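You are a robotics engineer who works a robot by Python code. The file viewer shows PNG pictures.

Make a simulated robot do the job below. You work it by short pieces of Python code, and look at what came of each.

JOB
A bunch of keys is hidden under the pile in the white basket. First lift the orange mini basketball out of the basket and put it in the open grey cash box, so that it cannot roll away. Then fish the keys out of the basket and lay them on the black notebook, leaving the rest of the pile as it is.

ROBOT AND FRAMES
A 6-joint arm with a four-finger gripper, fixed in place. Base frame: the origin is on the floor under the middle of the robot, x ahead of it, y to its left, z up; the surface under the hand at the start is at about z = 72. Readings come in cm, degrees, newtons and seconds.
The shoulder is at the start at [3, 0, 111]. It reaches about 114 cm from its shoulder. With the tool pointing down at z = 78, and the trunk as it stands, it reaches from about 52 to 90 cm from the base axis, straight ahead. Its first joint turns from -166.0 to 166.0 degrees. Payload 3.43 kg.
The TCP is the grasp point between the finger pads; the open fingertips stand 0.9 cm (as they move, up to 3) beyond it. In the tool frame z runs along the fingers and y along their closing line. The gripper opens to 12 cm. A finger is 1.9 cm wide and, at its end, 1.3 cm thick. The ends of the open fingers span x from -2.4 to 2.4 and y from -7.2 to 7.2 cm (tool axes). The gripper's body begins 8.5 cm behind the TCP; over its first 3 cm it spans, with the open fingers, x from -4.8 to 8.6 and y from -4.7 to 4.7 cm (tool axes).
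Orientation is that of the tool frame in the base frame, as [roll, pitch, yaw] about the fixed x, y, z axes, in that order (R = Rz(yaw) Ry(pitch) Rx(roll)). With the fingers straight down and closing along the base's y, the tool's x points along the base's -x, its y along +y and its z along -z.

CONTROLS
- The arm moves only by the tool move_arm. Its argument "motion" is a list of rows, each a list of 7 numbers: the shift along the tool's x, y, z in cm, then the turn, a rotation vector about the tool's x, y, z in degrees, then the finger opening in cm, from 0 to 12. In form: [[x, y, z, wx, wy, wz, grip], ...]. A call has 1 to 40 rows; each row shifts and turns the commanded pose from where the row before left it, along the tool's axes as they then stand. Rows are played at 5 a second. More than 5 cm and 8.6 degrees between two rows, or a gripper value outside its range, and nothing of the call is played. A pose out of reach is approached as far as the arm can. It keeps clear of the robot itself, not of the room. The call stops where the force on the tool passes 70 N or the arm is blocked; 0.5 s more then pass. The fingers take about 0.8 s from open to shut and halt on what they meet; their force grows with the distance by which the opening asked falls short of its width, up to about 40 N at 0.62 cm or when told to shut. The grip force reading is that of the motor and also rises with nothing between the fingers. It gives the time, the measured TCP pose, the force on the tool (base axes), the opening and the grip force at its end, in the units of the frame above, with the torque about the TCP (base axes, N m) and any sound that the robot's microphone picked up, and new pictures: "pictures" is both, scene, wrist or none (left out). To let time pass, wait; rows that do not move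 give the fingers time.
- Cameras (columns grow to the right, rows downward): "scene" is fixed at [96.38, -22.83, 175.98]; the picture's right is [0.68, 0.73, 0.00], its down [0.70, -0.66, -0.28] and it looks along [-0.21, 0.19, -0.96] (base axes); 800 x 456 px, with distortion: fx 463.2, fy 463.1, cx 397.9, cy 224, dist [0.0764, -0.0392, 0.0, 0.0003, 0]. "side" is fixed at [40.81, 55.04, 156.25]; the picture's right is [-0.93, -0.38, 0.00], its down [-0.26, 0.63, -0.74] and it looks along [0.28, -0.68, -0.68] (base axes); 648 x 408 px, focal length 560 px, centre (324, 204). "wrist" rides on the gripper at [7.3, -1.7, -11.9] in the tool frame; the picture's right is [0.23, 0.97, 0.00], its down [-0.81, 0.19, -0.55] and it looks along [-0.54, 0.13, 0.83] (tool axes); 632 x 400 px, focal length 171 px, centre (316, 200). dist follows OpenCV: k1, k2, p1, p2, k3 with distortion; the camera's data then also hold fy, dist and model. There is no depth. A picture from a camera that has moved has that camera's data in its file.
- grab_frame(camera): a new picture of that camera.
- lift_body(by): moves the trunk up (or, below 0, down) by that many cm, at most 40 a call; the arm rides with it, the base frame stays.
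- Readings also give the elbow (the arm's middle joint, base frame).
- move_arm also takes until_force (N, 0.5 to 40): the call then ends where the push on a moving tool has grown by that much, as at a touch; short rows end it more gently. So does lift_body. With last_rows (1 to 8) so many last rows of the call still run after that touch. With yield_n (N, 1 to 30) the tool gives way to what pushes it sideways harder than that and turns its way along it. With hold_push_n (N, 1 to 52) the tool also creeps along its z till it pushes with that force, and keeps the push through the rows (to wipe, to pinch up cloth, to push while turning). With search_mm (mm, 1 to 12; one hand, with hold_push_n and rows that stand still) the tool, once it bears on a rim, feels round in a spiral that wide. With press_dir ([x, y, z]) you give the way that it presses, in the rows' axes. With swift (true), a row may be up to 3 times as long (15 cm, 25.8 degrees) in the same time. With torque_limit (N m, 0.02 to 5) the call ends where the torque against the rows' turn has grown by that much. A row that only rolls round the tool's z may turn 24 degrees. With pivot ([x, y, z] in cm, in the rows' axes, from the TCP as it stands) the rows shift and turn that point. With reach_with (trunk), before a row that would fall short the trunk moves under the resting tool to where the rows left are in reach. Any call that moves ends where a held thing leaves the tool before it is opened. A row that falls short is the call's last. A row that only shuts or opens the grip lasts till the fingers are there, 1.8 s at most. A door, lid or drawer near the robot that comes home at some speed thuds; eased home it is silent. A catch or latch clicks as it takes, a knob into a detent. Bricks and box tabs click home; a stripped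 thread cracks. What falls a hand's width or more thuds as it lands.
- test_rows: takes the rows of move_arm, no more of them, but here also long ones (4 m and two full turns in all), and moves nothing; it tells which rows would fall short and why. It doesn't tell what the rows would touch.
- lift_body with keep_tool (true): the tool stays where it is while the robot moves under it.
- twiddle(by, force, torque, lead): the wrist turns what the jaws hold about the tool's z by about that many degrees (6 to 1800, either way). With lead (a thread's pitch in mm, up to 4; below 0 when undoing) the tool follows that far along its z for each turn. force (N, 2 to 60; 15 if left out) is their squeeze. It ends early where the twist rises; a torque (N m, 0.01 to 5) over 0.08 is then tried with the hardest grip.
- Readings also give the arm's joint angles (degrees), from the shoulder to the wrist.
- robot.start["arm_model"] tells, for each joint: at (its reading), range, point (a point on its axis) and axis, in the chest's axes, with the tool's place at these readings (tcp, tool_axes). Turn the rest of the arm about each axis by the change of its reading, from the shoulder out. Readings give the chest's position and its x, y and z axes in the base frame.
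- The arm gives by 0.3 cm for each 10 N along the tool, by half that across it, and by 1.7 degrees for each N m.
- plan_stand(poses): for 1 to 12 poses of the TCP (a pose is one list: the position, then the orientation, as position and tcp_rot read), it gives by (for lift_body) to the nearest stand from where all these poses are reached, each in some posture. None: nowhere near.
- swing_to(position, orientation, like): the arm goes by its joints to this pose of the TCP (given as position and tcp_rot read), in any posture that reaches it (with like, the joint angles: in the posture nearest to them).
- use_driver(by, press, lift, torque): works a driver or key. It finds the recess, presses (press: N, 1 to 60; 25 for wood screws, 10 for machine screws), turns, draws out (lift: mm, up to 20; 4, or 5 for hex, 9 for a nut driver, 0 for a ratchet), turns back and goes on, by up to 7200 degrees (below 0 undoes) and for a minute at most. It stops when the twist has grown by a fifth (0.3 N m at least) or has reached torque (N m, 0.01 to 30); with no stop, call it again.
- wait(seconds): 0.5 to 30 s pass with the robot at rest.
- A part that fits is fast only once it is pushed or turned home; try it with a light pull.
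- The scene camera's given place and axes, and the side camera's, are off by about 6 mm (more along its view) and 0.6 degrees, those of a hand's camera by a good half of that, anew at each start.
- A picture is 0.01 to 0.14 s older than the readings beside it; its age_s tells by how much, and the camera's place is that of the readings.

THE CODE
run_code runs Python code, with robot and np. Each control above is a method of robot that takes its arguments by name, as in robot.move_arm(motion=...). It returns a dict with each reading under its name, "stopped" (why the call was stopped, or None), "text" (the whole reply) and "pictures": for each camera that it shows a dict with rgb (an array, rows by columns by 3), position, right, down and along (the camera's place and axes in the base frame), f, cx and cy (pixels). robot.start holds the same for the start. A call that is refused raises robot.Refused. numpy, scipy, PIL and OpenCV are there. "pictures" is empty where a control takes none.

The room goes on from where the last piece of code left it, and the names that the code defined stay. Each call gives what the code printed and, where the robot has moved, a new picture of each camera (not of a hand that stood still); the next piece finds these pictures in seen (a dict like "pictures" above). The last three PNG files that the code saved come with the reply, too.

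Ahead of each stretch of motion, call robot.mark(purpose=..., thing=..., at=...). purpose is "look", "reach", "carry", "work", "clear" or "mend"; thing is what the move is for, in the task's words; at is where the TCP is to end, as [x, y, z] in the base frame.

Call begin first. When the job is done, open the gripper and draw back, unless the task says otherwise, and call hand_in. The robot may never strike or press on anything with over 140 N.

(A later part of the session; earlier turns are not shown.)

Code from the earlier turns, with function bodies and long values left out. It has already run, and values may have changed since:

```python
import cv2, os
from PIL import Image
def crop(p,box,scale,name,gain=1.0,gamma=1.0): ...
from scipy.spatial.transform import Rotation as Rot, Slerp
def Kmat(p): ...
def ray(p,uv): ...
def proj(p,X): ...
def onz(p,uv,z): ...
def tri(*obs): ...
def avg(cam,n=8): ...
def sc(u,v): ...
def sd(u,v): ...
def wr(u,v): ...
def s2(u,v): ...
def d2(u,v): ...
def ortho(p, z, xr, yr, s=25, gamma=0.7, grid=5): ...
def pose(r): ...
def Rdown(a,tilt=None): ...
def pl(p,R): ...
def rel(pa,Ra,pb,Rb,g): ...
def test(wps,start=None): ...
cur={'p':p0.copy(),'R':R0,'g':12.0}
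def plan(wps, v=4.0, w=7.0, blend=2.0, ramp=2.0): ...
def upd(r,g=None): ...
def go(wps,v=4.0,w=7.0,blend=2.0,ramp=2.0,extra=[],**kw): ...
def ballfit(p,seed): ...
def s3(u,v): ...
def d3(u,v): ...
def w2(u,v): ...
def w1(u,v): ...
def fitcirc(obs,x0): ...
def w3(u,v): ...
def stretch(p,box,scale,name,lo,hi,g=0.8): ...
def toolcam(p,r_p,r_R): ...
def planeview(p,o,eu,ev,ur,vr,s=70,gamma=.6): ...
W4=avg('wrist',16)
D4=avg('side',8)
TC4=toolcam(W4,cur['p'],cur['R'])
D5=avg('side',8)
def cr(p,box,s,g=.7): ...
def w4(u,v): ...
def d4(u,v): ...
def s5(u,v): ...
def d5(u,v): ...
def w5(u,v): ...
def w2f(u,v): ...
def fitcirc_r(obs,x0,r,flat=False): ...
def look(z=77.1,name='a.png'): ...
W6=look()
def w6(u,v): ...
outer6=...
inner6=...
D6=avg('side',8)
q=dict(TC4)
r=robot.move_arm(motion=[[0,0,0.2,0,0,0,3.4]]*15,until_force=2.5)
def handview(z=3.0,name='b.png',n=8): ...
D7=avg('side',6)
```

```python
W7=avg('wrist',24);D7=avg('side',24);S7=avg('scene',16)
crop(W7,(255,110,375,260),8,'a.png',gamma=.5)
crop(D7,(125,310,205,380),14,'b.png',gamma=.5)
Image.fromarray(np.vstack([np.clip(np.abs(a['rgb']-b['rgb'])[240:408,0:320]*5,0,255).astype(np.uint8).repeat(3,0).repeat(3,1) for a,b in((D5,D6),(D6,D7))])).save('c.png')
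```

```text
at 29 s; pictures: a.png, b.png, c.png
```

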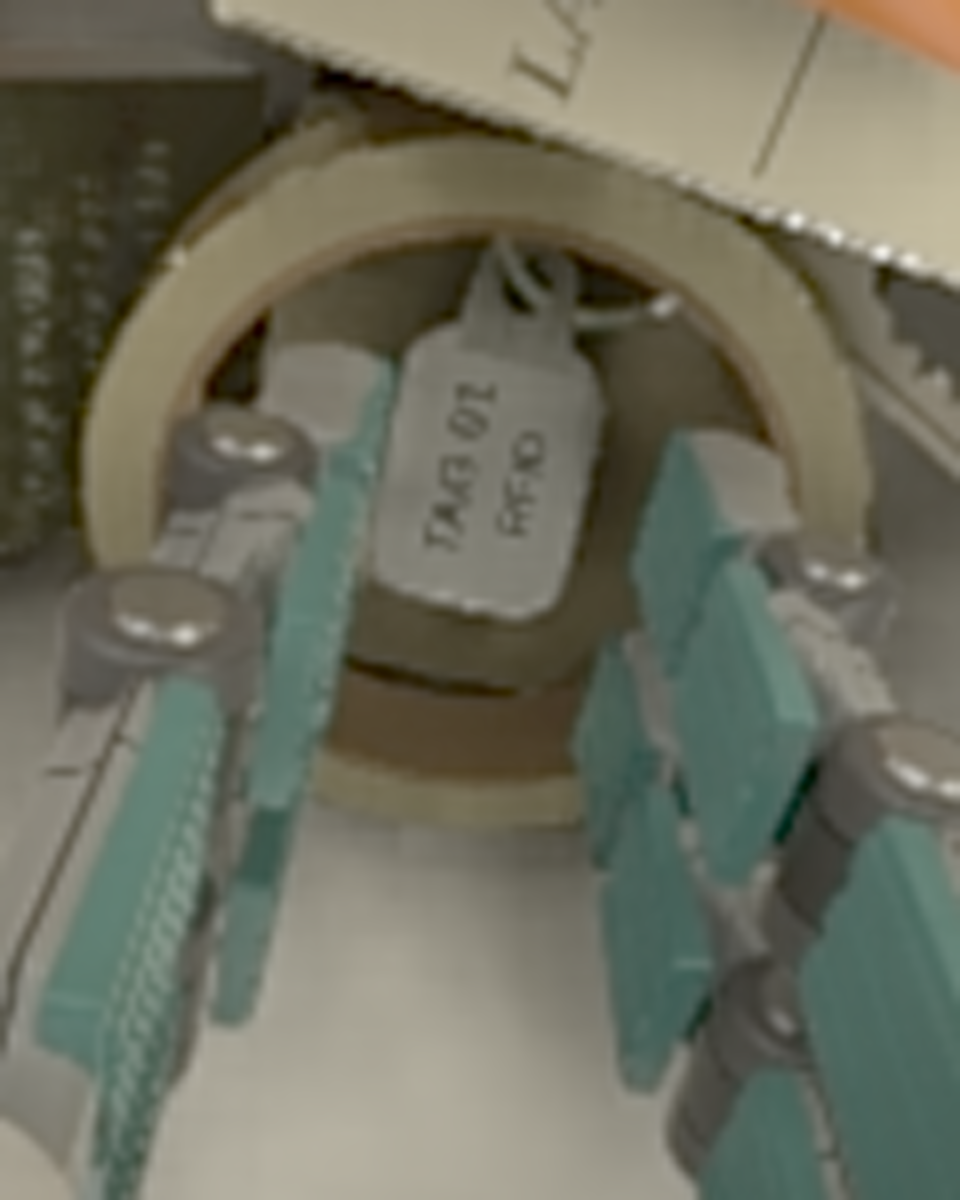

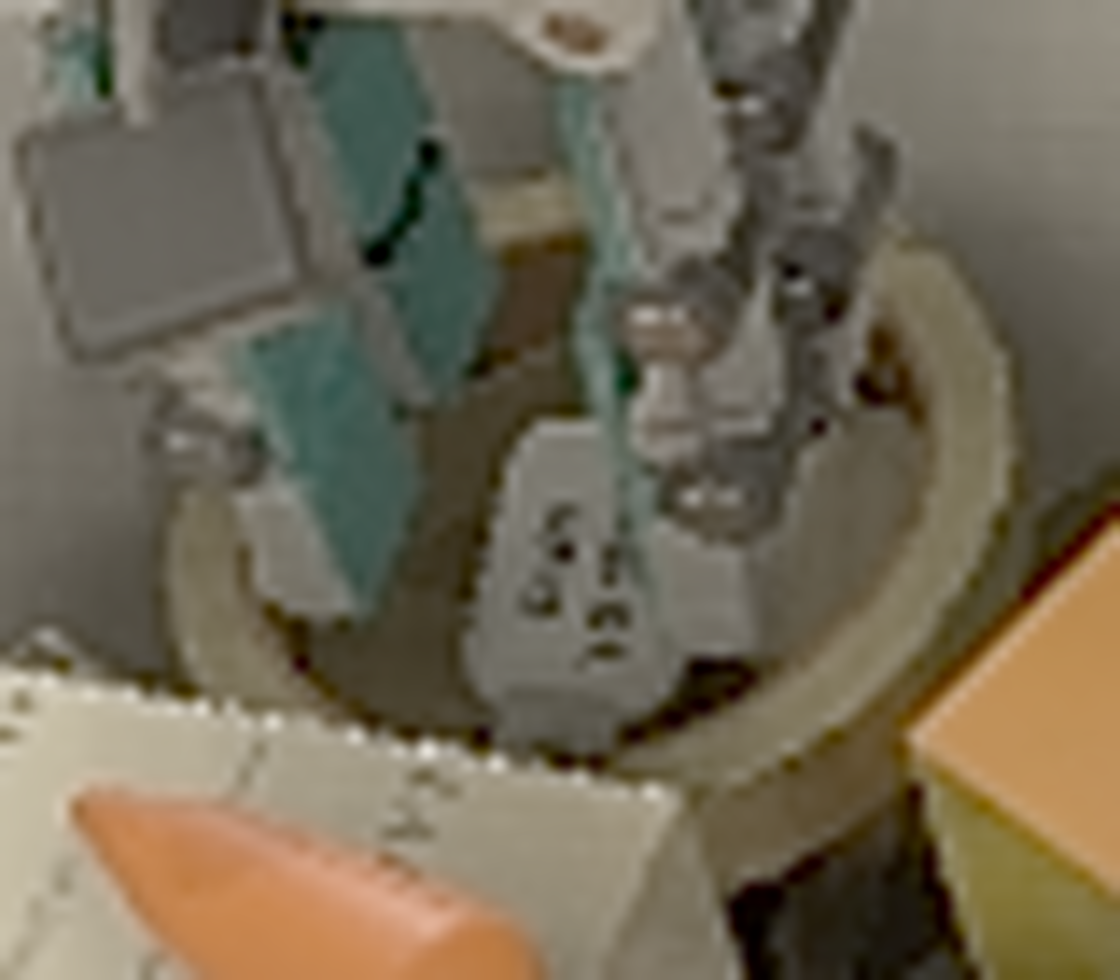

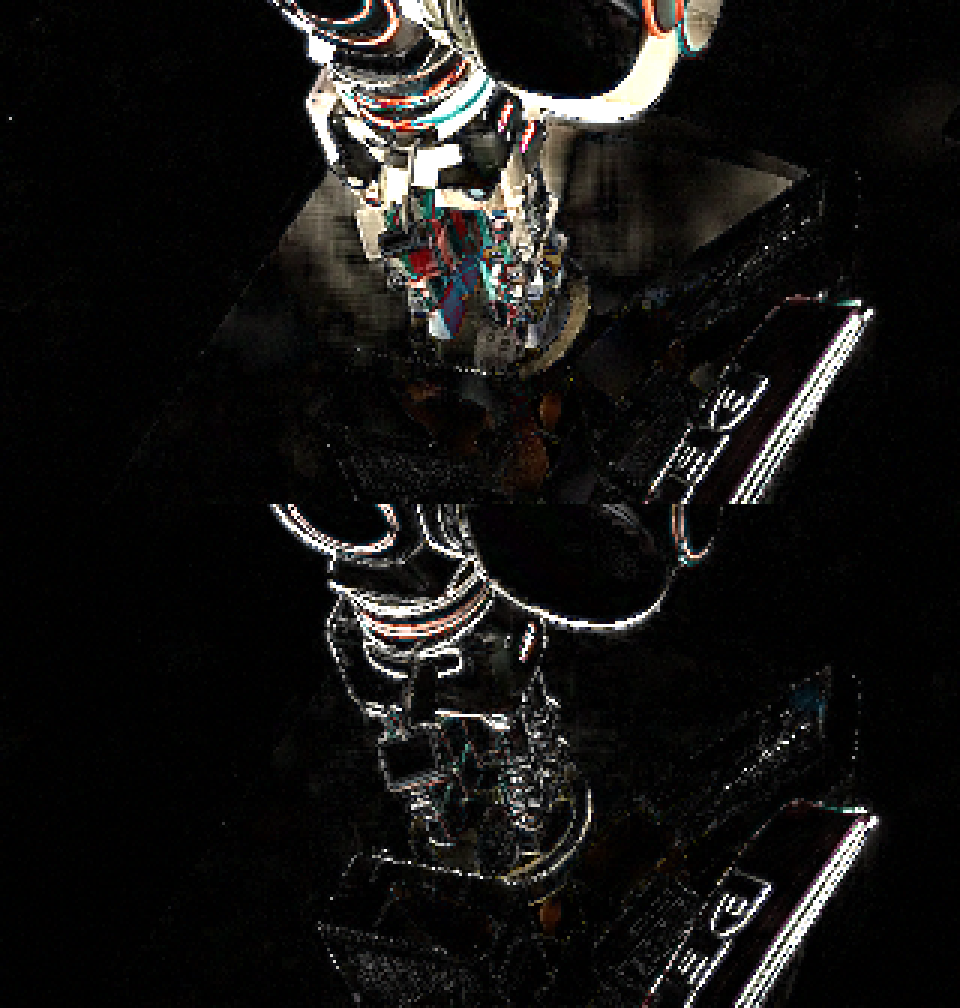

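```python
def w7(u,v): return (255+(u+.5)/8-.5,110+(v+.5)/8-.5)
def d7(u,v): return (125+(u+.5)/14-.5,310+(v+.5)/14-.5)
def totool(X): return cur['R'].inv().apply(X-cur['p'])
for n,a,b in [('far +x pad',(676,432),(368,612)),('far pad 2',(635,568),(420,495)),('far pad 3',(613,636),(440,402)),('far -x pad',(573,755),(498,290)),('near +x pad',(392,360),(650,655)),('near +x outer',(270,348),(752,652)),('far +x outer',(770,447),(268,602)),('D',(526,445),(540,600)),('1',(476,392),(603,652)),('R',(513,525),(562,520)),('tag end far',(535,612),(535,425))]:
    X,e=tri((W7,w7(*a)),(D7,d7(*b)));print(n,X,totool(X),e)
oo=[(W7,w7(*u)) for u in [(90,560),(82,470),(110,350),(178,258),(300,168),(400,140),(500,135),(640,165),(740,225),(820,320),(865,440),(868,520),(560,826),(450,826),(340,805)]]+[(D7,d7(*u)) for u in [(165,560),(178,650),(178,500),(520,178),(930,255),(990,340),(1015,440),(990,560),(920,660),(820,745),(720,793)]]
x,e=fitcirc(oo,[84,16,77,0,0,4.8]);print(x,e,totool(x[:3]))
ii=[(W7,w7(*u)) for u in [(205,395),(250,320),(340,260),(480,232),(600,255),(700,315),(760,400),(560,778),(450,778),(340,752)]]+[(D7,d7(*u)) for u in [(262,600),(320,685),(530,243),(895,330),(925,430),(900,540),(840,625),(750,700),(650,745)]]
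x,e=fitcirc(ii,[84,16,77,0,0,3.8]);print(x,e,totool(x[:3]))
def shift(a,b,box):
    x0,y0,x1,y1=box;g=lambda p:np.array(p['rgb'],np.float32)[y0:y1,x0:x1].mean(2)
    M=np.eye(2,3,dtype=np.float32);_,M=cv2.findTransformECC(g(a),g(b),M,cv2.MOTION_TRANSLATION);return M[:,2]
for a,b in((D4,D5),(D5,D6),(D6,D7)):print(shift(a,b,(275,335,300,360)),shift(a,b,(235,362,258,385)))
```

```text
far +x pad [85.59 19.11 77.24] [1.96 1.79 3.23] [0.01 0.01]
far pad 2 [86.49 17.05 76.25] [-0.27  2.09  4.21] [0.04 0.04]
far pad 3 [86.33 16.52 77.47] [-0.73  1.78  2.99] [0.01 0.01]
far -x pad [87.06 14.46 76.78] [-2.91  1.91  3.68] [0.11 0.11]
near +x pad [82.34 18.23 77.06] [ 2.02 -1.57  3.39] [0.04 0.04]
near +x outer [81.07 17.89 77.48] [ 2.04 -2.89  2.97] [0.1 0.1]
far +x outer [86.51 19.59 77.62] [2.17 2.82 2.85] [0. 0.]
D [84.35 17.79 76.3 ] [1.03 0.24 4.16] [0.01 0.01]
1 [83.56 17.89 75.79] [ 1.35 -0.5   4.67] [0.04 0.04]
R [84.78 16.73 76.2 ] [-0.11  0.35  4.26] [0.01 0.01]
tag end far [85.51 16.01 76.75] [-1.    0.86  3.71] [0.01 0.01]
[84.29 16.58 76.95  0.   -0.08  4.84] 0.04400750860167455 [-0.11 -0.16  3.51]
[84.35 16.55 76.92  0.01 -0.06  3.83] 0.04921518709409516 [-0.16 -0.11  3.54]
[0.76 0.79] [0.29 0.2 ]
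[1.29 1.38] [0.55 0.39]
[1.23 1.38] [0.52 0.5 ]
at 29 s; pictures: none, as the robot has not moved
```

```python
r=robot.move_arm(motion=[[0.15,-0.2,-0.15,0,0,0,2.8]]);upd(r,2.8)
W8=handview(z=3.5)
crop(W8,(255,110,375,260),8,'a.png',gamma=.5)
```

```text
time_s: 29.9
position: [84.3, 16.72, 80.67]
tcp_rot: [179.9, -0.1, 106.1]
contact_force: [-1.5, 0.1, -0.2]
wrist_torque: [0.0, 0.02, -0.01]
gripper_width: 2.7
gripper_force: 0.2
joint angles: [-11.6, 70.7, 0.0, 120.3, 0.1, 89.7, 85.5]
elbow: [41.68, 8.14, 124.9]
joints allow a turn about the tool's z of: [80.0, -250.0]
trunk travel left (down, up): [-9.7, 44.3]
chest position: [0.54, 0.18, 110.98]
chest axes: [[1.0, 0.0, -0.0045], [0.0, 1.0, -0.0014], [0.0045, 0.0014, 1.0]]
at 30 s; pictures: scene, wrist, side, b.png, a.png
```

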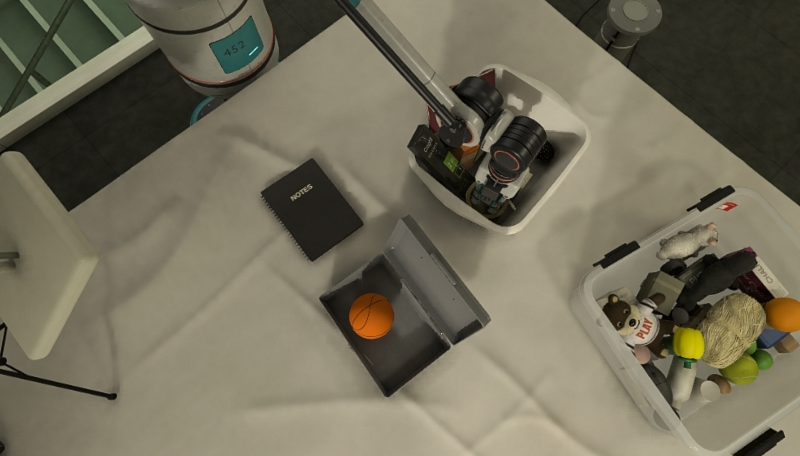

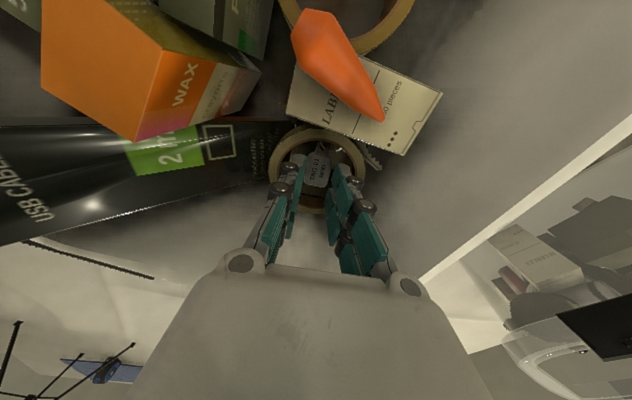

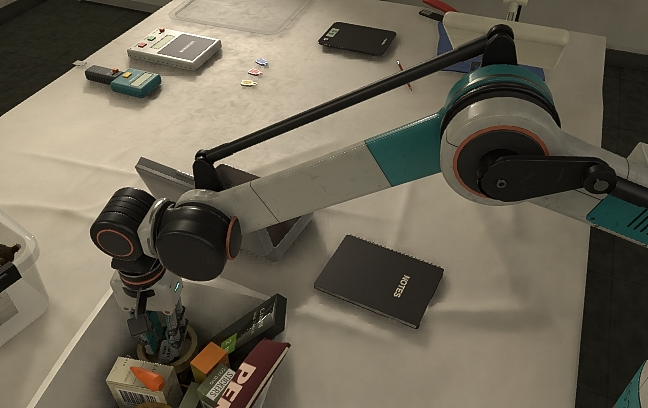

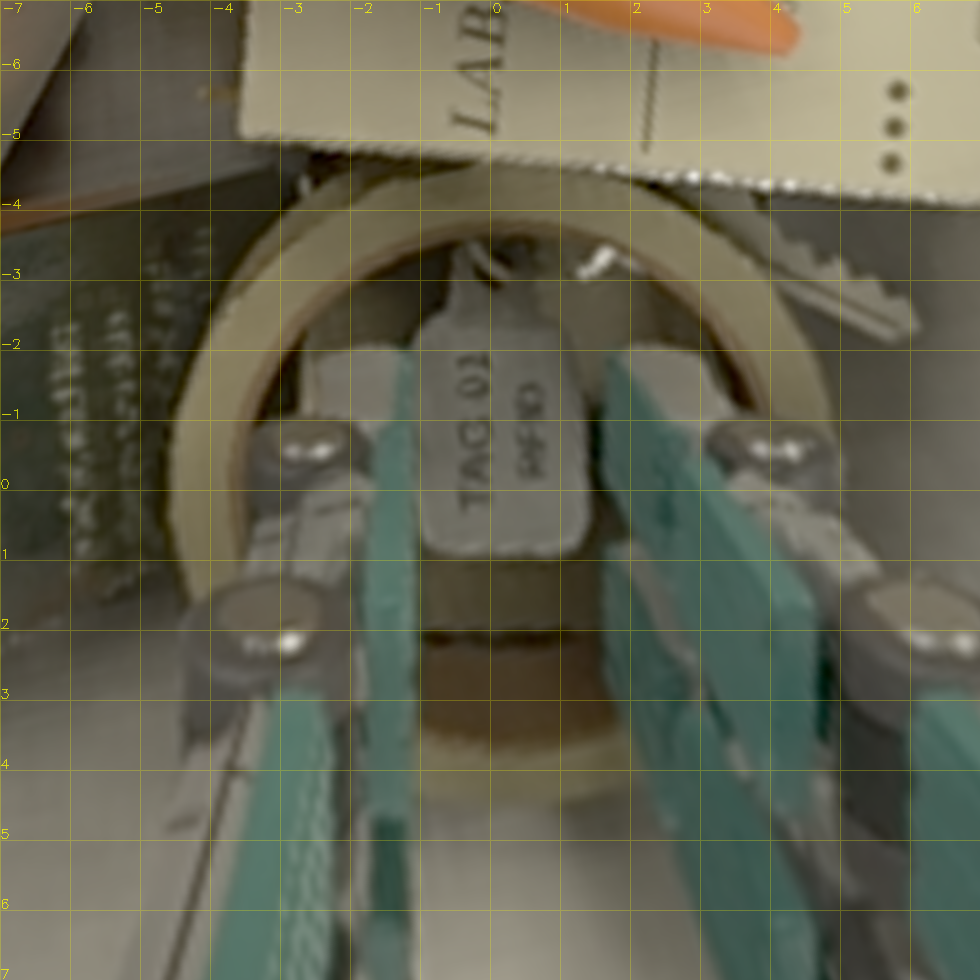

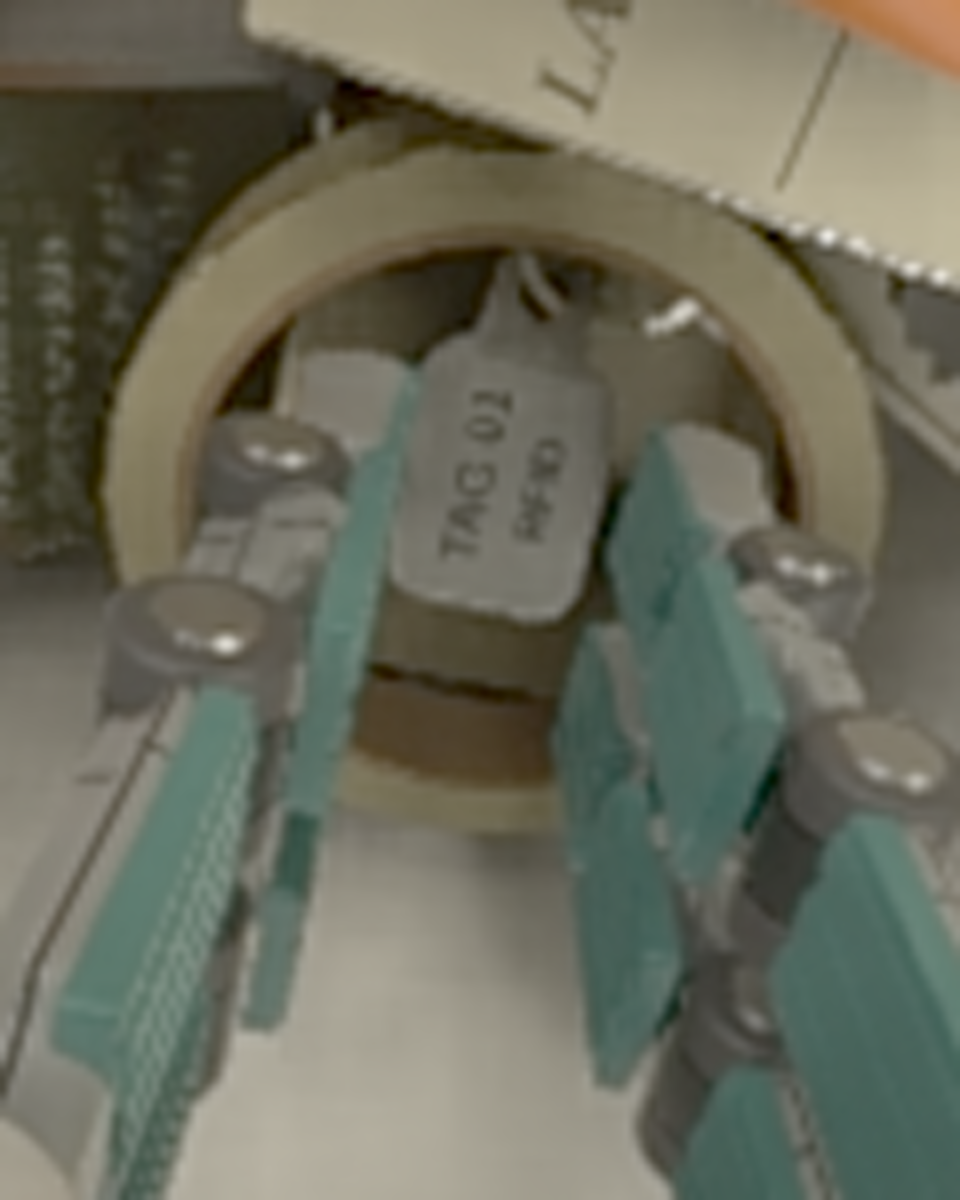

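```python
r=robot.move_arm(motion=[[0.03,0,0.2,0,0,0,2.8]]*3+[[0,0,0.2,0,0,0,3.15]]*9,until_force=3);upd(r,3.15)
W9=handview(z=2.5);D9=avg('side',8)
crop(W9,(255,110,375,260),8,'a.png',gamma=.5)
crop(D9,(125,310,205,380),12,'c.png',gamma=.5)
print(shift(D7,D9,(275,335,300,360)))
```

```text
time_s: 31.7
position: [84.17, 16.81, 80.09]
tcp_rot: [179.9, -0.1, 106.1]
contact_force: [0.4, 1.6, 0.3]
wrist_torque: [0.03, -0.07, -0.04]
gripper_width: 3.13
gripper_force: 0.1
joint angles: [-11.7, 71.2, 0.0, 120.6, 0.1, 89.7, 85.6]
elbow: [41.28, 8.14, 124.67]
joints allow a turn about the tool's z of: [80.0, -250.0]
trunk travel left (down, up): [-9.7, 44.3]
chest position: [0.53, 0.19, 110.98]
chest axes: [[1.0, 0.0, -0.0044], [-0.0001, 1.0, -0.0015], [0.0044, 0.0015, 1.0]]
stopped in row 5: the force on the tool changed by as much as was asked; the commanded pose now lies on the row's line, as far along as the tool got
[-1.19 -0.31]
at 32 s; pictures: scene, wrist, side, b.png, a.png, c.png
```

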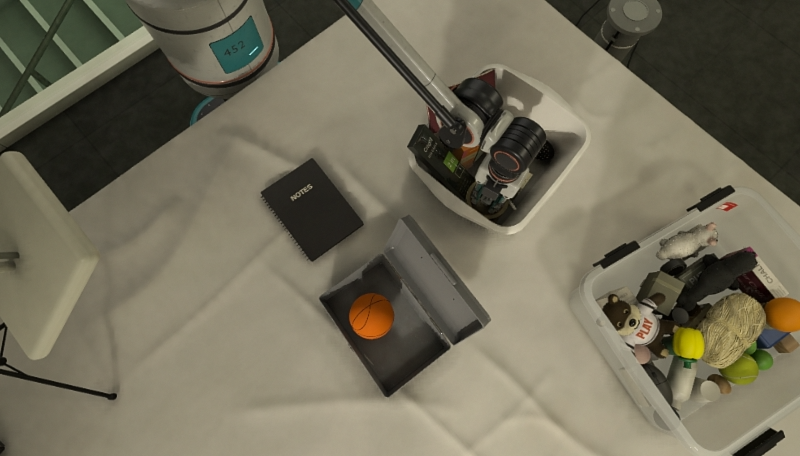

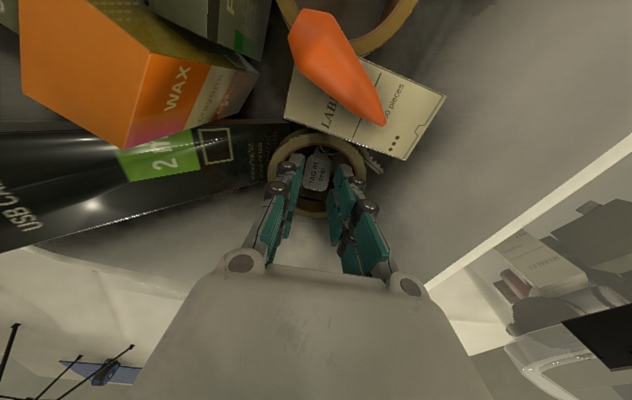

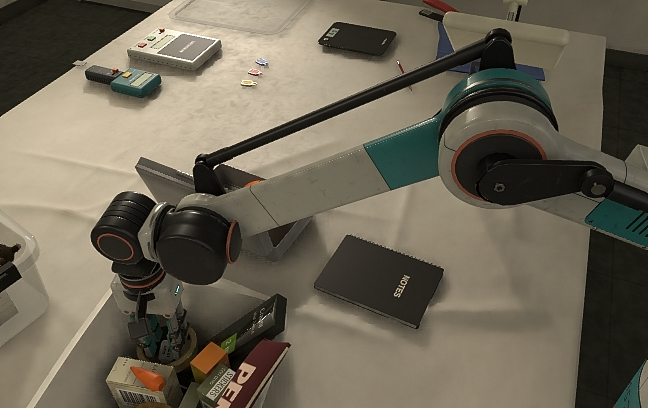

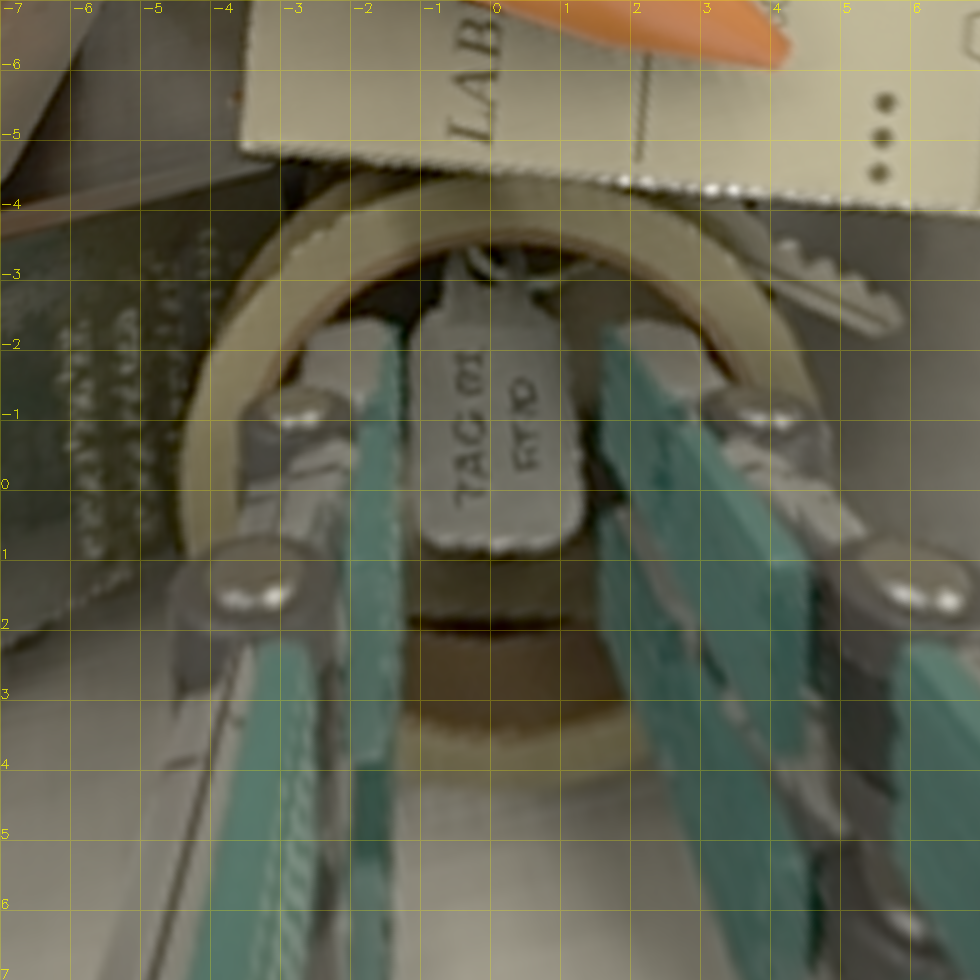

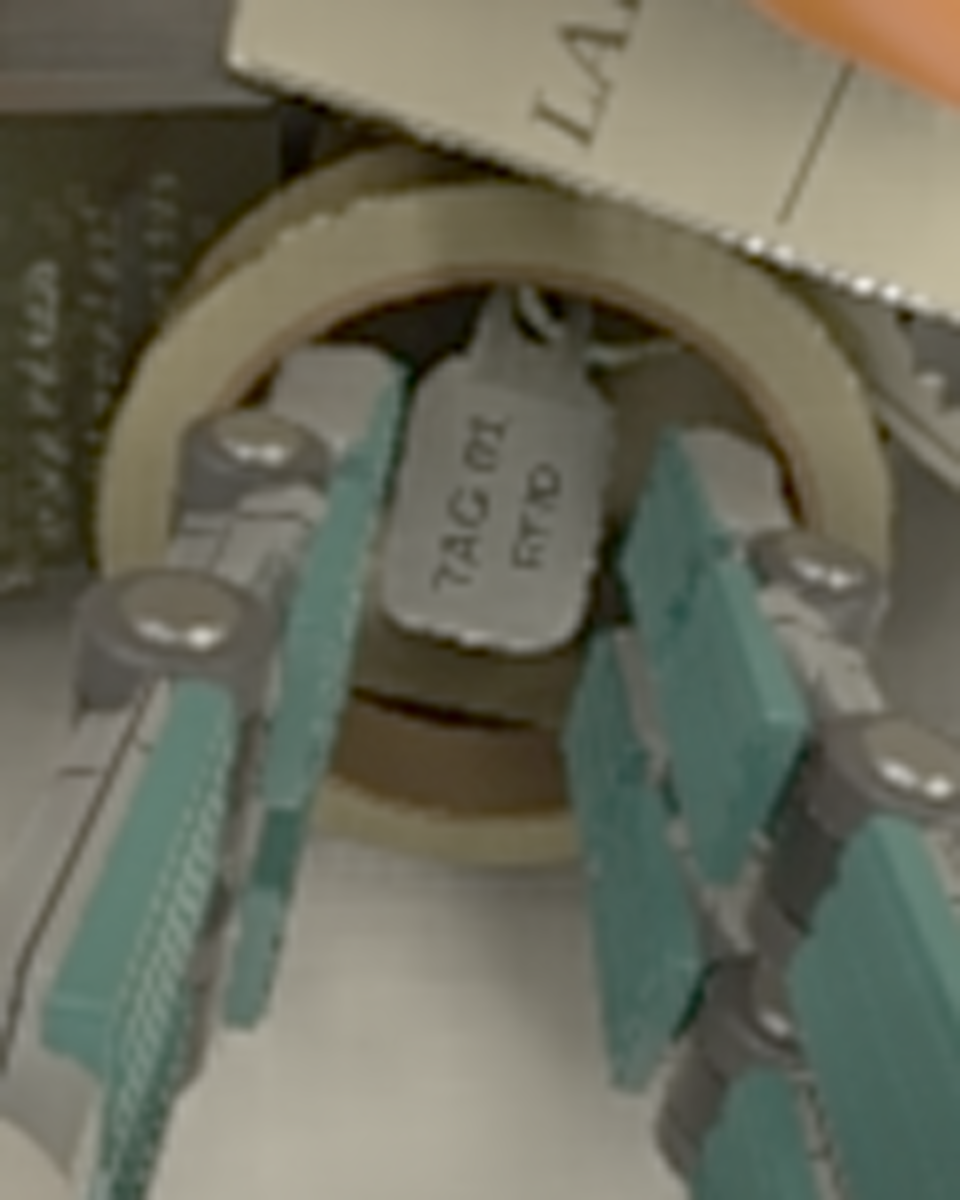

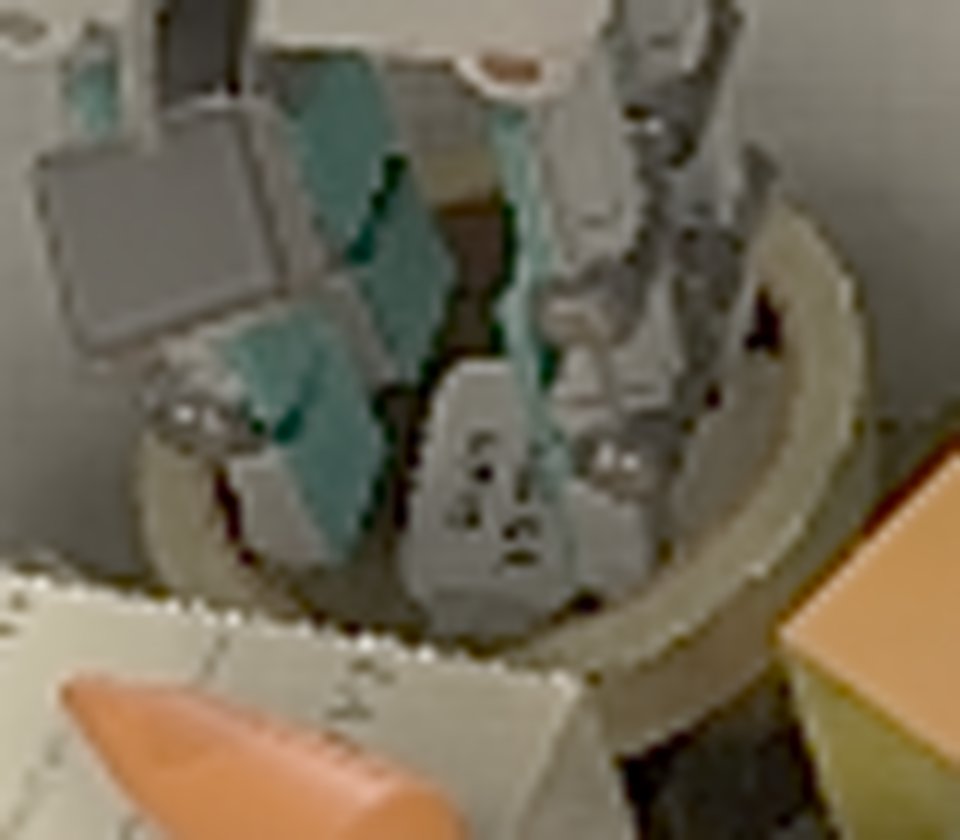

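```python
C0=cur['p'].copy()     # over the bore's middle
ex=Rdown(16).apply([1,0,0]);ey=Rdown(16).apply([0,1,0])
def tilted(t,xc,zc,yc=0):
    R=Rdown(16)*Rot.from_rotvec([0,-t,0],degrees=True)
    c=np.array([C0[0],C0[1],zc])+ex*xc+ey*yc
    return c-R.apply([2.4,0,3.0]),R
pg,Rg=tilted(32,0.65,75.5)
robot.mark(purpose='reach',thing='bunch of keys',at=[float(v) for v in pg])
wps=[(*tilted(t,2.4-1.75*t/32,77.15,0.03),3.15) for t in (8,16,24,32)]
r=go(wps,v=2,w=5.5,blend=0,ramp=1)
if r:
    W10=handview(z=3.5);D10=avg('side',8)
    crop(W10,(255,90,375,240),8,'a.png',gamma=.5)
```

```text
time_s: 33.5
position: [84.21, 17.06, 81.07]
tcp_rot: [-179.6, 31.7, 106.1]
contact_force: [0.2, 0.8, 0.7]
wrist_torque: [-0.01, -0.04, -0.03]
gripper_width: 3.18
gripper_force: 0.1
joint angles: [-20.7, 74.3, 0.0, 121.7, -31.6, 92.6, 94.1]
elbow: [40.42, 14.28, 122.32]
joints allow a turn about the tool's z of: [70.0, -260.0]
trunk travel left (down, up): [-9.7, 44.3]
chest position: [0.5, 0.14, 110.98]
chest axes: [[1.0, 0.0, -0.0044], [0.0, 1.0, -0.002], [0.0044, 0.002, 1.0]]
at 33 s; pictures: scene, wrist, side, b.png, a.png
```

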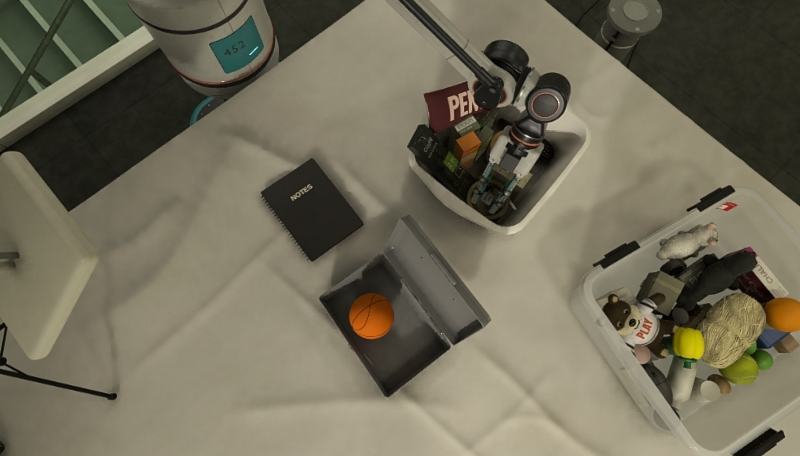

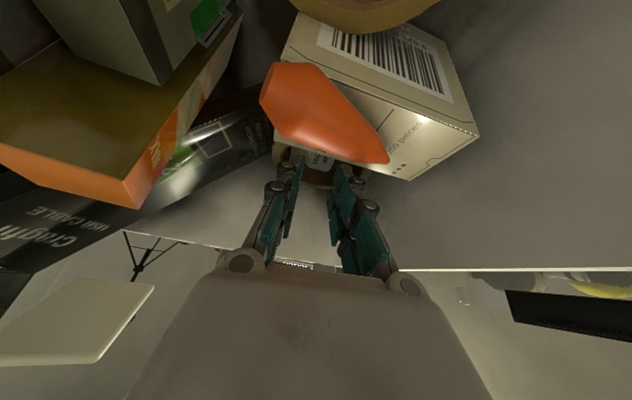

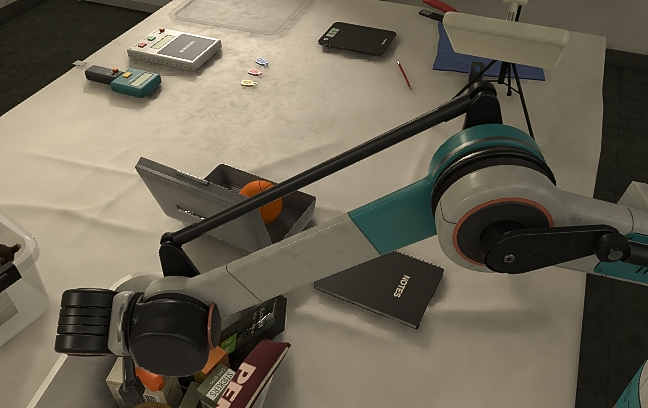

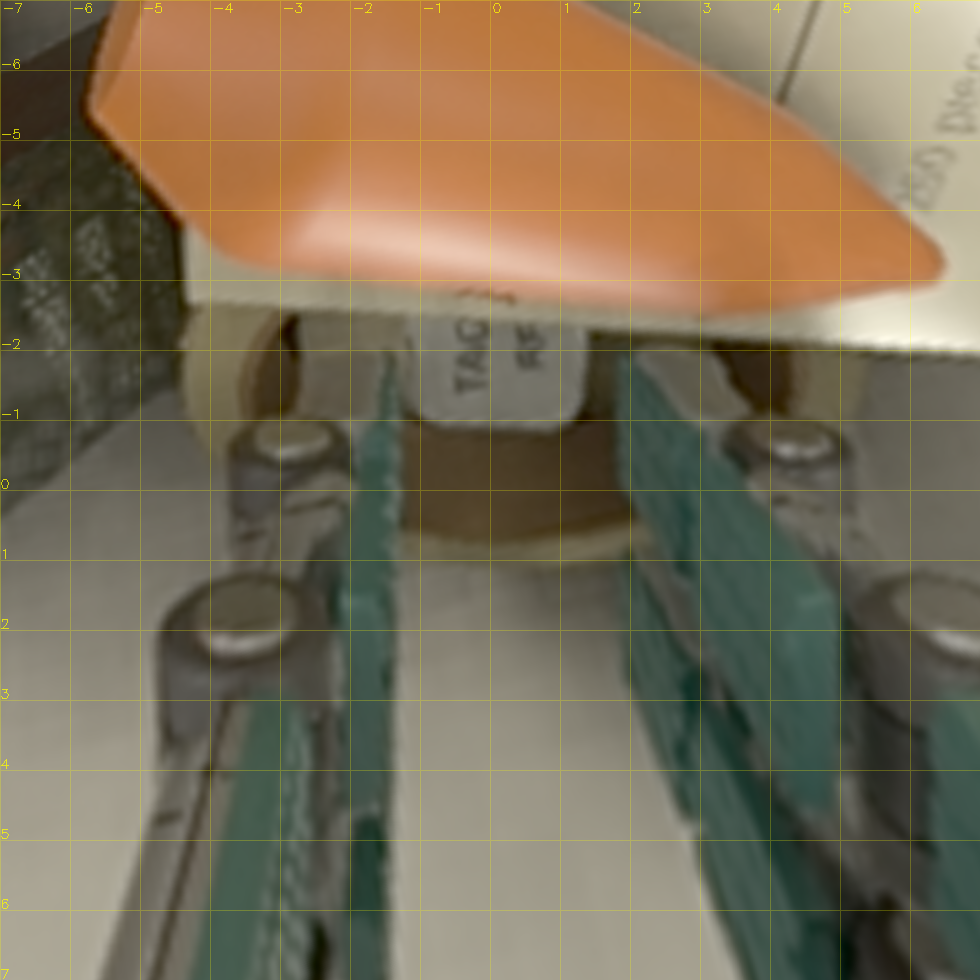

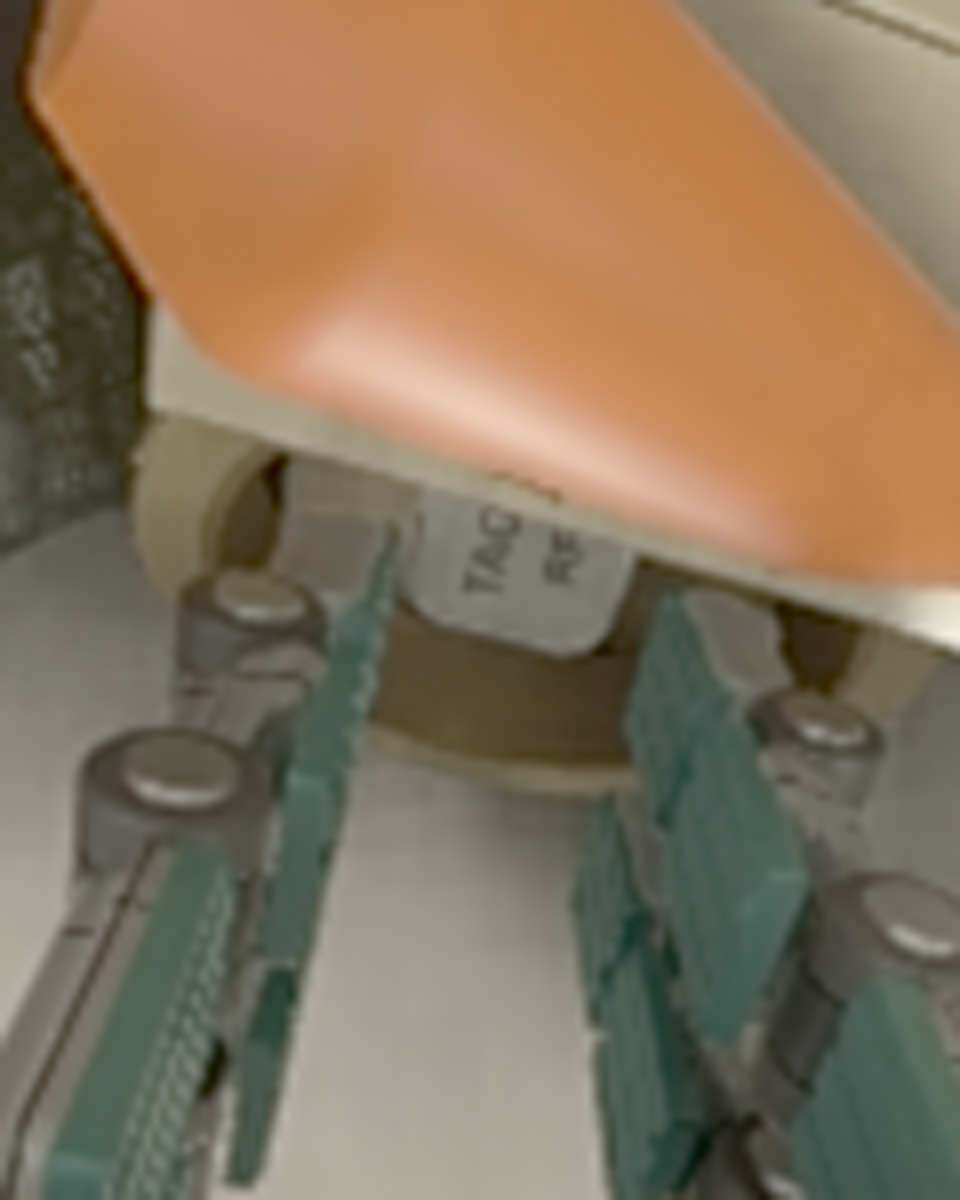

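```python
def w10(u,v): return (255+(u+.5)/8-.5,90+(v+.5)/8-.5)
def loc(X): d=X-C0;return np.array([d@ex,d@ey,X[2]])
for n,a,b in [('T',(455,578),(485,585)),('G',(474,513),(502,520)),('R',(530,557),(562,572)),('end',(475,641),(505,641))]:
    X,e=tri((W9,w7(*a)),(W10,w10(*b)));print(n,loc(X),totool(X),e)
for n,a,b in [('carrot tip',(384,124),(389,161)),('box c',(405,159),(408,181)),('box c2',(283.5,118),(273.5,141)),('carrot fat',(290,40),(260,100))]:
    X,e=tri((W9,a),(W10,b));print(n,loc(X),totool(X),e)
# finger corner in the same calibration
Rc=np.array([W10['right'],W10['down'],W10['along']]).T@np.array([TC4['right'],TC4['down'],TC4['along']])
for x in (2.25,0.3,-0.7,-2.6): print(x,loc(W10['position']+Rc@(np.array([x,.15,3.0])-TC4['position'])))
ii=[(W9,w7(*u)) for u in [(250,385),(350,315),(480,283),(600,298),(700,350),(770,440),(560,815),(450,812),(350,782)]]+[(W10,w10(*u)) for u in [(270,452),(222,500),(215,550),(400,738),(500,760),(600,766),(855,630),(835,685)]]
x,e=fitcirc(ii,[84,16,77,0,0,3.8]);print(loc(x[:3]),x[3:],e)
S10=avg('scene',8);crop(S10,(450,130,550,235),9,'a.png',gamma=.55)
```

```text
T [-0.19 -0.2  77.47] [ 1.54 -0.29  3.28] [0.05 0.05]
G [ 0.51 -0.16 77.08] [ 2.34 -0.25  3.25] [0.02 0.02]
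R [ 0.25  0.61 77.39] [1.95 0.52 3.11] [0.04 0.04]
end [-0.85  0.2  77.71] [0.85 0.12 3.42] [0.05 0.05]
carrot tip [ 6.5   2.74 81.49] [ 5.11  2.61 -3.67] [0.11 0.11]
box c [ 4.78  5.18 81.07] [ 3.86  5.06 -2.42] [0.05 0.05]
box c2 [ 5.34 -3.08 80.94] [ 4.42 -3.2  -2.55] [0.04 0.04]
carrot fat [ 8.65 -3.06 82.31] [ 6.52 -3.19 -5.46] [0. 0.]
2.25 [ 0.44  0.28 77.31]
0.3 [-1.22  0.28 78.34]
-0.7 [-2.07  0.28 78.86]
-2.6 [-3.69  0.29 79.86]
[ 0.17  0.27 78.19] [ 0.02 -0.09  3.53] 0.06978465501465655
at 33 s; pictures: a.png
```

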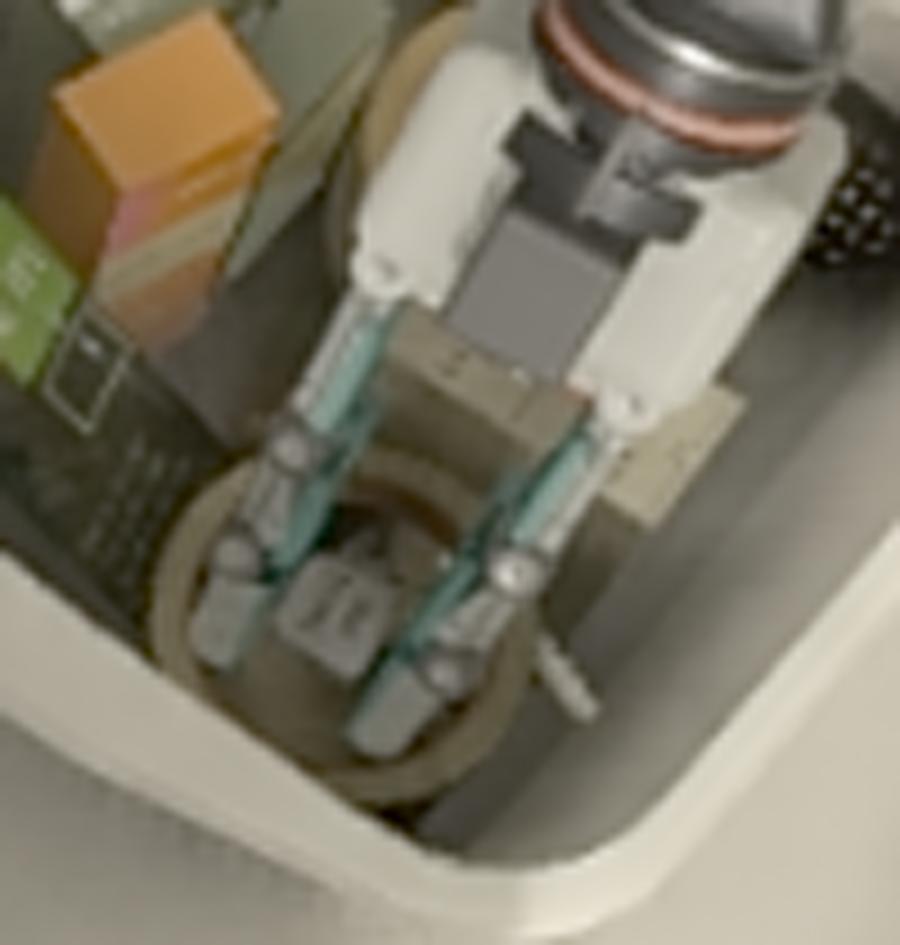

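```python
r=go([(cur['p']+[0,0,-1.35]+0.25*ex,cur['R'],3.15)],v=0.2,ramp=0,until_force=3)
W11=handview(z=3.0);crop(W11,(255,90,375,240),8,'a.png',gamma=.5)
S11=avg('scene',8);crop(S11,(450,130,550,235),9,'c.png',gamma=.55)
```

```text
time_s: 35.2
position: [84.07, 17.35, 79.61]
tcp_rot: [-179.6, 31.7, 106.1]
contact_force: [-1.0, 1.2, 0.5]
wrist_torque: [0.0, -0.03, 0.02]
gripper_width: 3.18
gripper_force: 0.1
joint angles: [-20.8, 75.7, 0.0, 122.4, -31.6, 92.6, 94.2]
elbow: [40.69, 14.35, 121.2]
joints allow a turn about the tool's z of: [70.0, -260.0]
trunk travel left (down, up): [-9.7, 44.3]
chest position: [0.5, 0.14, 110.98]
chest axes: [[1.0, 0.0, -0.0044], [0.0, 1.0, -0.002], [0.0044, 0.002, 1.0]]
at 35 s; pictures: scene, wrist, side, b.png, a.png, c.png
```

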